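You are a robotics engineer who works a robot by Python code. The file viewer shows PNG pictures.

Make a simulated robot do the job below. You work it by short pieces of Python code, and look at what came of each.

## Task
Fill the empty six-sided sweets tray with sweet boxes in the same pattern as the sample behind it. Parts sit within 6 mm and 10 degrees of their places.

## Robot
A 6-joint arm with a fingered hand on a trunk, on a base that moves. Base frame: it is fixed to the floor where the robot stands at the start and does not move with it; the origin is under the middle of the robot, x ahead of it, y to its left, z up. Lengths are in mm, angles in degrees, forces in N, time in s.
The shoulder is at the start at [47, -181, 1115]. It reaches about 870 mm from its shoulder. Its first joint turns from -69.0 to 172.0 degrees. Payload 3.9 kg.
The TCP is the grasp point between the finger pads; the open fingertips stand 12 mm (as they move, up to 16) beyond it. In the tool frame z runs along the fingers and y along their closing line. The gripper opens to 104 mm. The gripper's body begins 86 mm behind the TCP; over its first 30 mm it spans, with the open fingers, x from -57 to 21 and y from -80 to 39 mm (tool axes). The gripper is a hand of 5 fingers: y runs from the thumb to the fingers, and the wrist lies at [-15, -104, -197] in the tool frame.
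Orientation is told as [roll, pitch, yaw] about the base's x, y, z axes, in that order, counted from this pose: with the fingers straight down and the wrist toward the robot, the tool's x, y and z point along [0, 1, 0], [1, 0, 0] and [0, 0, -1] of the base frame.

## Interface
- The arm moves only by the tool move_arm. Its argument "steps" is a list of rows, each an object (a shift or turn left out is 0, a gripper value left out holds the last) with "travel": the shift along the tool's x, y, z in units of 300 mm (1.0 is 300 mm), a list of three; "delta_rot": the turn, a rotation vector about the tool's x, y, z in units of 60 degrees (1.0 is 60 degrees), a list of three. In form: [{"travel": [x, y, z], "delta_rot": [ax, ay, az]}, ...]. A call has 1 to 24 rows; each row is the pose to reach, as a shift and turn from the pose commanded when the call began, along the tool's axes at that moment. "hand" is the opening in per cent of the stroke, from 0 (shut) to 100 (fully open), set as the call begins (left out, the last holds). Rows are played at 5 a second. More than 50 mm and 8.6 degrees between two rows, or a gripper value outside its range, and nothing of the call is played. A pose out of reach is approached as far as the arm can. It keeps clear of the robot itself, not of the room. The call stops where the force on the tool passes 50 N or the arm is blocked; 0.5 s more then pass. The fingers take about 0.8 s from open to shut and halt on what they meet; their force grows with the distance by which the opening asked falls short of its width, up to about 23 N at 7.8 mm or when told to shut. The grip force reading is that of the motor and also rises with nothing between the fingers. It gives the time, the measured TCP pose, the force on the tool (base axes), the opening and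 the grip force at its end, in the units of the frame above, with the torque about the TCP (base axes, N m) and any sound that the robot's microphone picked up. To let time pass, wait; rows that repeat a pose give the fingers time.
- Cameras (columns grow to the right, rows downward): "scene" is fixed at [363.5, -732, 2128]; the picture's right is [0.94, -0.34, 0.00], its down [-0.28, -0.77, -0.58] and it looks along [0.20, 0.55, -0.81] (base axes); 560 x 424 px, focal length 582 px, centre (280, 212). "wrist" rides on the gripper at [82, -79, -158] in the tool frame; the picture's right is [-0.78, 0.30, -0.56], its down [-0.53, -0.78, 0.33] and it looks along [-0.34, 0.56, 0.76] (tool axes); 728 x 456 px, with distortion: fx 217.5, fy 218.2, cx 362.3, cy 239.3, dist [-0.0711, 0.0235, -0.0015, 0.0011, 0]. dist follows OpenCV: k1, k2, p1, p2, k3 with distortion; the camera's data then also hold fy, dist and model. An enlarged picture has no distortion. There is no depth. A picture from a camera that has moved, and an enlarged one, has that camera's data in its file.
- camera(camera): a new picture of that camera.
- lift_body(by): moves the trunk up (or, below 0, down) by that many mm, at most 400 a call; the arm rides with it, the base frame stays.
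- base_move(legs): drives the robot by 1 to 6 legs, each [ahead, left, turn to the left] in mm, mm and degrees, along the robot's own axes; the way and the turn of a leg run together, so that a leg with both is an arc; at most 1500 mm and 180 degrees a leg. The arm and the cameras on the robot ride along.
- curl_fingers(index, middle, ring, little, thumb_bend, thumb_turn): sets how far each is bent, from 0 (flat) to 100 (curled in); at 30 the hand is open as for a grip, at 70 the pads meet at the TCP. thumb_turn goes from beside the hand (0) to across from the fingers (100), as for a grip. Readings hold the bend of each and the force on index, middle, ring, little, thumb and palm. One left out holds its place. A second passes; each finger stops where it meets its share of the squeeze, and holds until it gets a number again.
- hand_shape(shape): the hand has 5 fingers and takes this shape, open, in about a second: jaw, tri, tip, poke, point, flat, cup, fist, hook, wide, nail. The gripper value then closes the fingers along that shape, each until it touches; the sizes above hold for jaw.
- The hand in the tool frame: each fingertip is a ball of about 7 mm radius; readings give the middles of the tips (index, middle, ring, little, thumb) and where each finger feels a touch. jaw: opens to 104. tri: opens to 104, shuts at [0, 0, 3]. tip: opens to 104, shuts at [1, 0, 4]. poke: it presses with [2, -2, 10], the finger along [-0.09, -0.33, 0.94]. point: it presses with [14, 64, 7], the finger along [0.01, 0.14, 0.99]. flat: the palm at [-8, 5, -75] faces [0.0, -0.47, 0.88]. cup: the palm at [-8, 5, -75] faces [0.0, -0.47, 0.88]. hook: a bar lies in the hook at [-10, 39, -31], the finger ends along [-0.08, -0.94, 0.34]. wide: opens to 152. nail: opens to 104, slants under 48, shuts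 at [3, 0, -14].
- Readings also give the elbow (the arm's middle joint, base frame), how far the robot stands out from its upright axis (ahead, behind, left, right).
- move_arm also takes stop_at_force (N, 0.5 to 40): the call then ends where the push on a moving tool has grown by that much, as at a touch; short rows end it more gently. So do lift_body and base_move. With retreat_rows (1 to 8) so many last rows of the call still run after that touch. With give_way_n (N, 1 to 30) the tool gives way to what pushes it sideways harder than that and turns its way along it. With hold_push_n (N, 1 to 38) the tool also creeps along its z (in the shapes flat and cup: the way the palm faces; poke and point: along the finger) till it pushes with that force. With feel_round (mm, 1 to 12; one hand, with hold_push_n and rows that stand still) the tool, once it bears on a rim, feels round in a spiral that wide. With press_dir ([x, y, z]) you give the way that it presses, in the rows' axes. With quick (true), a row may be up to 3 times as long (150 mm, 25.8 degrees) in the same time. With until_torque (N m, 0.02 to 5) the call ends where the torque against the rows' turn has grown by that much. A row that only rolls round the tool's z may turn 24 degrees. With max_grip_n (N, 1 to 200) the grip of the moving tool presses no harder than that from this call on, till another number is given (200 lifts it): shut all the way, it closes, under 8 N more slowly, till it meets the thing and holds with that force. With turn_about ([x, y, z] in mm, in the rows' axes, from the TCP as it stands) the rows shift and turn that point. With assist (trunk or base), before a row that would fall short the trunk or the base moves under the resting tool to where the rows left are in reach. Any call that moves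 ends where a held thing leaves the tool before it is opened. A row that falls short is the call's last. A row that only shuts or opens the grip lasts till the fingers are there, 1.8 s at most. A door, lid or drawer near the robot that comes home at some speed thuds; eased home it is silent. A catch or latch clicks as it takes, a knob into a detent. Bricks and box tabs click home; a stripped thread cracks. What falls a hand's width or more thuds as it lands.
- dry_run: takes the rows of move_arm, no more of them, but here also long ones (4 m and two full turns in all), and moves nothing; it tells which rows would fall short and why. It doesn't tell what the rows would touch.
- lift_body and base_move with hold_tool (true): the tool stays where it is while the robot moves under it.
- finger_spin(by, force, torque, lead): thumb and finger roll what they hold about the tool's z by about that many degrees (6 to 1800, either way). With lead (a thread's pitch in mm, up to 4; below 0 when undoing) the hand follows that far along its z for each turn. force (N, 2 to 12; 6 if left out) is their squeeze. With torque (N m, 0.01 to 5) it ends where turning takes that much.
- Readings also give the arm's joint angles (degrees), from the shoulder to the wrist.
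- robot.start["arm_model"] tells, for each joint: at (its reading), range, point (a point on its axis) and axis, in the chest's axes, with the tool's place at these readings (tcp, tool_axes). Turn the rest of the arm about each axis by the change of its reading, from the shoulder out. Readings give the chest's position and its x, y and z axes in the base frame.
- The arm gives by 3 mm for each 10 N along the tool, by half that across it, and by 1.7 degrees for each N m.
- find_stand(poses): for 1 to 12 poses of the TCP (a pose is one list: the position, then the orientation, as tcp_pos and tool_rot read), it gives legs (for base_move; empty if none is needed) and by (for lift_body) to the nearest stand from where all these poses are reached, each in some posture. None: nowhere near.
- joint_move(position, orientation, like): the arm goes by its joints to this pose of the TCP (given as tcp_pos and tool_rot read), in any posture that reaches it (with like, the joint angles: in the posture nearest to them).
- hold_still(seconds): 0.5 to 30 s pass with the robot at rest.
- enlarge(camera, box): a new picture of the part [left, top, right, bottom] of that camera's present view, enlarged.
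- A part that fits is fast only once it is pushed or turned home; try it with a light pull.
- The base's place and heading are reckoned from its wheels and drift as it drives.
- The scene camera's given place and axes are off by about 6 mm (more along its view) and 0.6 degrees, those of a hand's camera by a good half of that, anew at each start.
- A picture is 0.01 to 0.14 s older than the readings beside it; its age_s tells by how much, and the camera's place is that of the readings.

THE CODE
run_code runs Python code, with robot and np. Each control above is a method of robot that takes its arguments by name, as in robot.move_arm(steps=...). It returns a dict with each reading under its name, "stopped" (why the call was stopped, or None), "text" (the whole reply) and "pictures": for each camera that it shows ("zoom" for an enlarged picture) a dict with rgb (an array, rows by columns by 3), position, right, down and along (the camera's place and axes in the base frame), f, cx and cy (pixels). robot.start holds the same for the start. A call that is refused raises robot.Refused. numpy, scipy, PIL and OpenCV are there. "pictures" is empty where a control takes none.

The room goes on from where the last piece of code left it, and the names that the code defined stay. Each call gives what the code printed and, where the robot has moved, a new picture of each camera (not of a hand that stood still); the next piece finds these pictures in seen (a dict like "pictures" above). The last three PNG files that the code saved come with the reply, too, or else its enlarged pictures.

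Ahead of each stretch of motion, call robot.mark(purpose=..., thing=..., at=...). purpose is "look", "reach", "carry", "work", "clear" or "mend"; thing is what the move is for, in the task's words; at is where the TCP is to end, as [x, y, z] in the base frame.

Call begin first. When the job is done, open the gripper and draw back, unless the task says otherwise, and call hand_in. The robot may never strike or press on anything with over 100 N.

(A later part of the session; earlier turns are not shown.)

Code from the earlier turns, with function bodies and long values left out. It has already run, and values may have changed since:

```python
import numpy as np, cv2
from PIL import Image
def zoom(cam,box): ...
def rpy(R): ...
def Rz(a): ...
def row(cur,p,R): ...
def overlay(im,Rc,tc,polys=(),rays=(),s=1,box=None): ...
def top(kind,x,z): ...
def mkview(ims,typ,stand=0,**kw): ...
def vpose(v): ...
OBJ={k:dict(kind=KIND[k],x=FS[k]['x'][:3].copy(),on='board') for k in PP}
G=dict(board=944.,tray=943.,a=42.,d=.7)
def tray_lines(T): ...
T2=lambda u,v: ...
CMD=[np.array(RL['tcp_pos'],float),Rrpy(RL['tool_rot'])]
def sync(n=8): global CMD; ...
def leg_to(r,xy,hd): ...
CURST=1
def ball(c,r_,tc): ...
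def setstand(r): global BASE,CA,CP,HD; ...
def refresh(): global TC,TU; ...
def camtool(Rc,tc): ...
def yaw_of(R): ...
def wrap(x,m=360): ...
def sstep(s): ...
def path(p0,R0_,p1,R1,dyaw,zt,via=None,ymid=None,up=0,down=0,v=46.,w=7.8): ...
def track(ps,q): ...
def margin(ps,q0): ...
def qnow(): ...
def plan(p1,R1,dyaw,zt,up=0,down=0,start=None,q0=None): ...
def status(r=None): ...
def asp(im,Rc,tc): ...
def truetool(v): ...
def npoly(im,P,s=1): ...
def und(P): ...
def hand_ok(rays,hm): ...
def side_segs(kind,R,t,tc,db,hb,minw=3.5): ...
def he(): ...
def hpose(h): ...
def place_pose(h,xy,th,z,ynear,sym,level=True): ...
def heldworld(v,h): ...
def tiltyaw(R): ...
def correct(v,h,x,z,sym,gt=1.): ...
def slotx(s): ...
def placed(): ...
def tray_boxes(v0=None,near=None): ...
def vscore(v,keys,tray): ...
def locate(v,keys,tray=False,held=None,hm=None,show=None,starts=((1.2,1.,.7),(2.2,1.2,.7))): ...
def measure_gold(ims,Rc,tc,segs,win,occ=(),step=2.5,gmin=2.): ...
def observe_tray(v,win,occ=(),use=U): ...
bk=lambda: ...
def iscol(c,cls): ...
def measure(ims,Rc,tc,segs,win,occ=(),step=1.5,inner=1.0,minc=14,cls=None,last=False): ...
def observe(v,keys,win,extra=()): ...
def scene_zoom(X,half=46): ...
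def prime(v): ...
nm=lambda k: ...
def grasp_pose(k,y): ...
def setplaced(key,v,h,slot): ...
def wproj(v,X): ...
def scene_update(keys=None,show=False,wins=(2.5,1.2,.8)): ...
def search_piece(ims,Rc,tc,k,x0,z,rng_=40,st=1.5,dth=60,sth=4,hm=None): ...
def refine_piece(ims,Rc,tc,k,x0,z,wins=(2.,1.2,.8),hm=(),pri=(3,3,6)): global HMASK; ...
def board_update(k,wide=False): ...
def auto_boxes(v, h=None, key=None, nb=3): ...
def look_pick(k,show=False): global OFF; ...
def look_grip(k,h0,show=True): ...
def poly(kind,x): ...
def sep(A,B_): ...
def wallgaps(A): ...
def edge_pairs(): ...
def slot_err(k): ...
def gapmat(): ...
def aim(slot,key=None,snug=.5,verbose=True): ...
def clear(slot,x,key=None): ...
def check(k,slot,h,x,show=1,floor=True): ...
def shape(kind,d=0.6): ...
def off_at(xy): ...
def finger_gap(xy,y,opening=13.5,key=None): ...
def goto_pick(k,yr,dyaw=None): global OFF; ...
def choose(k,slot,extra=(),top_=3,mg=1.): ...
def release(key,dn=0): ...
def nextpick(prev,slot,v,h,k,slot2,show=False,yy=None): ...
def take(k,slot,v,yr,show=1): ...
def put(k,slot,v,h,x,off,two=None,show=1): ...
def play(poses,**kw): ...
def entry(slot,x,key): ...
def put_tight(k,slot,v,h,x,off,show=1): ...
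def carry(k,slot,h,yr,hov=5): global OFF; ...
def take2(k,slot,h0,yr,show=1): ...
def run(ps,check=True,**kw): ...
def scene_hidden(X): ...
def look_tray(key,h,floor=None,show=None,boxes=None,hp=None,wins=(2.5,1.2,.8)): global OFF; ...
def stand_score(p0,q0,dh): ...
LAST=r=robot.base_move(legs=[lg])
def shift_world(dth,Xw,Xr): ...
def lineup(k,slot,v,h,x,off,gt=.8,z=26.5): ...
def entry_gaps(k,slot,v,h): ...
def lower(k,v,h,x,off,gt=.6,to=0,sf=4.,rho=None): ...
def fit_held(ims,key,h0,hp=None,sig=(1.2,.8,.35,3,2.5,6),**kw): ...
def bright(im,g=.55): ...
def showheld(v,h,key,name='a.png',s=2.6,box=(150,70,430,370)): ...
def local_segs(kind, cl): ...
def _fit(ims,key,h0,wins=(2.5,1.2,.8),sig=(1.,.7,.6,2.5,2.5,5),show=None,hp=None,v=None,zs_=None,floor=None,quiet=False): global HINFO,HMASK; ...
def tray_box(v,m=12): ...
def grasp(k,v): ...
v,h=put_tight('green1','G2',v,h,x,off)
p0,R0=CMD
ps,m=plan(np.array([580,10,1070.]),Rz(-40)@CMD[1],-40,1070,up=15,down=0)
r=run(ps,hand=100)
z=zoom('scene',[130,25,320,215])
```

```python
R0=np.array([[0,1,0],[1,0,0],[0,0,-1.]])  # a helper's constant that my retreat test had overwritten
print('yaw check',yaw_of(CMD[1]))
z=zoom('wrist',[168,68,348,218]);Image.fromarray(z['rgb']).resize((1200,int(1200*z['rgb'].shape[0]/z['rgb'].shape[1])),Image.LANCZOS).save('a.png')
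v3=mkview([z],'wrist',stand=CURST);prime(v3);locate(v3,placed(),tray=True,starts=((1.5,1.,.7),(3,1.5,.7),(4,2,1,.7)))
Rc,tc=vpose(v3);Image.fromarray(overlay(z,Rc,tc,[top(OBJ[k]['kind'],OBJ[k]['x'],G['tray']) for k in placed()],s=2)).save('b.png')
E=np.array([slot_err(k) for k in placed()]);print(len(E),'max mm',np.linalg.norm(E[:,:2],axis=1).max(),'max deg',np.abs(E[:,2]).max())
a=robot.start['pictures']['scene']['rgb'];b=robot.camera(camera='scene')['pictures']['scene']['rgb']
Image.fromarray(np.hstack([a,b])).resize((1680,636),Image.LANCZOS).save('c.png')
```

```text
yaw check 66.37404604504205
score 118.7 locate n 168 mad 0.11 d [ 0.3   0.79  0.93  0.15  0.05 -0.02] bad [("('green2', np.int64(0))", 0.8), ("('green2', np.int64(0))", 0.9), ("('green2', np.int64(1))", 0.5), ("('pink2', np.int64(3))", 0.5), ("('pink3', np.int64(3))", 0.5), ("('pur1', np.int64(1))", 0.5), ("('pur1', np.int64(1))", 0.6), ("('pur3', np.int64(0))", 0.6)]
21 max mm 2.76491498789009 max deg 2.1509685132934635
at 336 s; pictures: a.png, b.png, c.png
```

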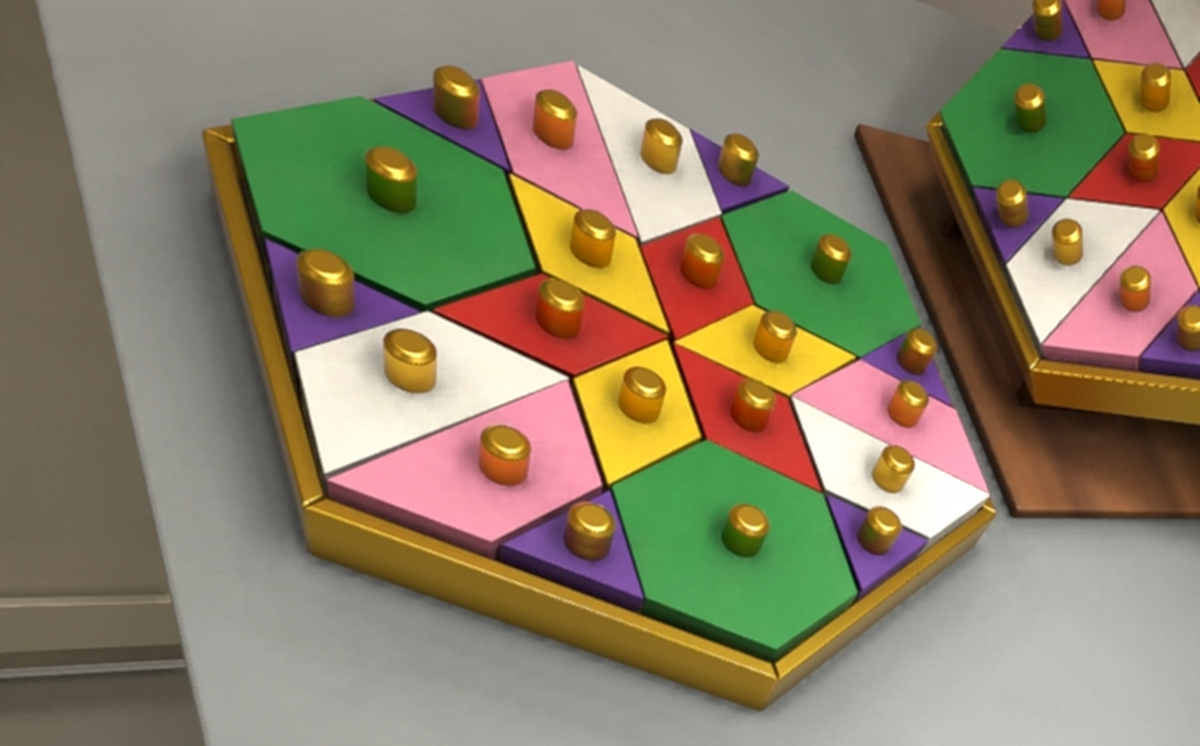

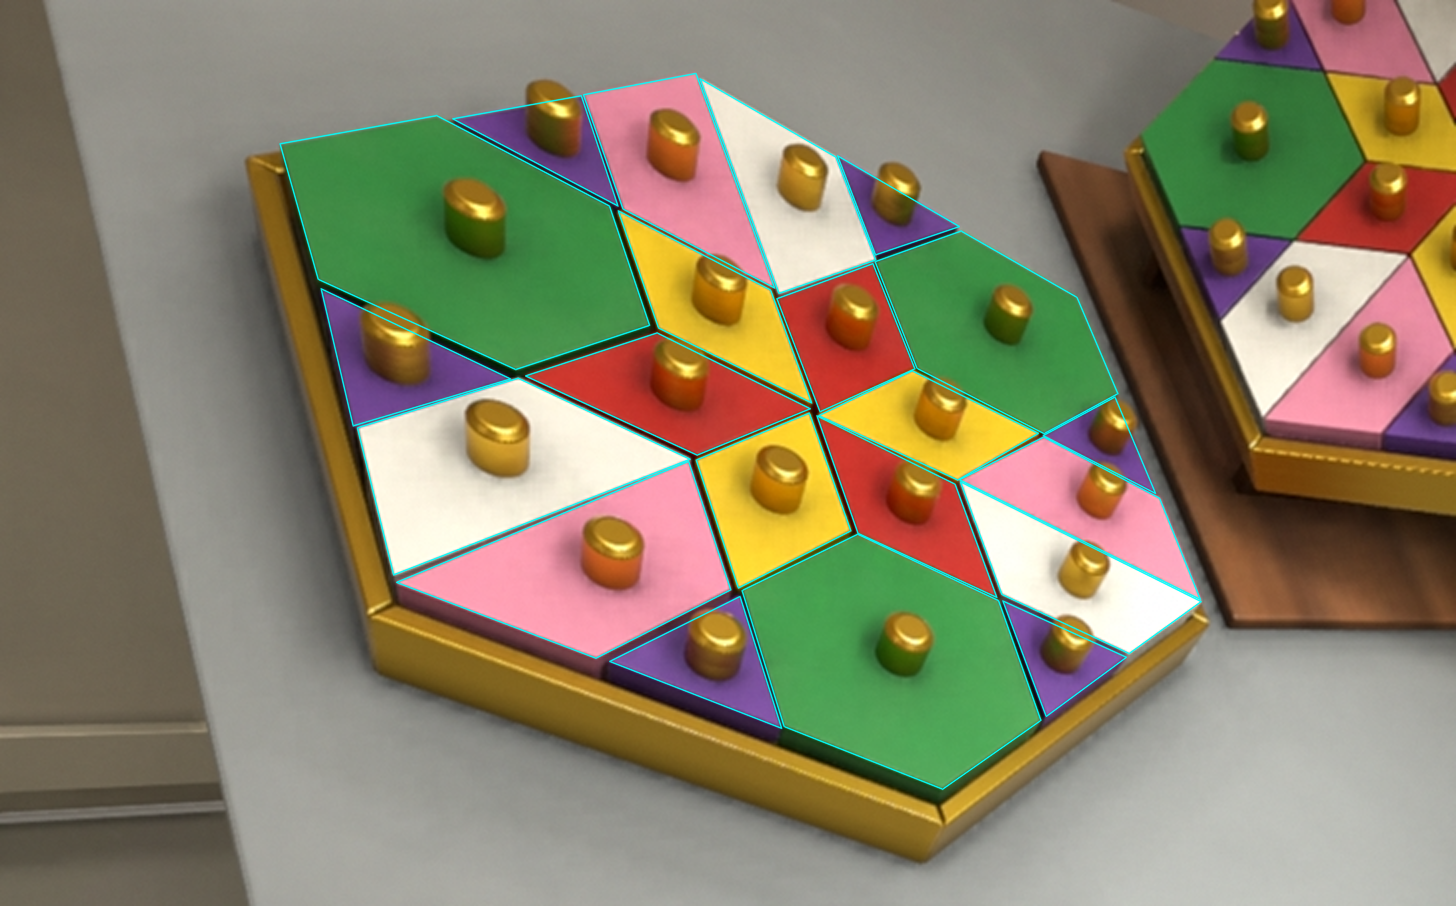

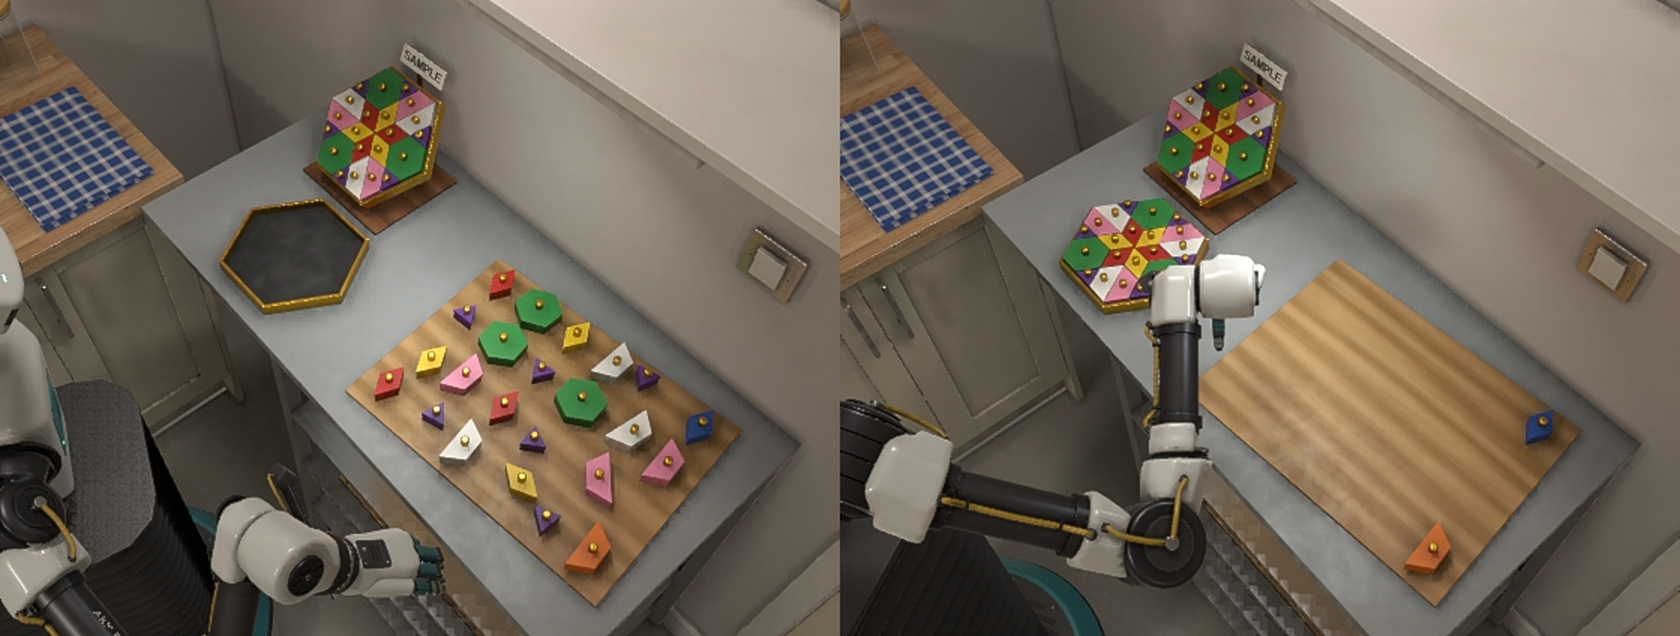

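Request:
hand_in()

```text
Handed in.
```

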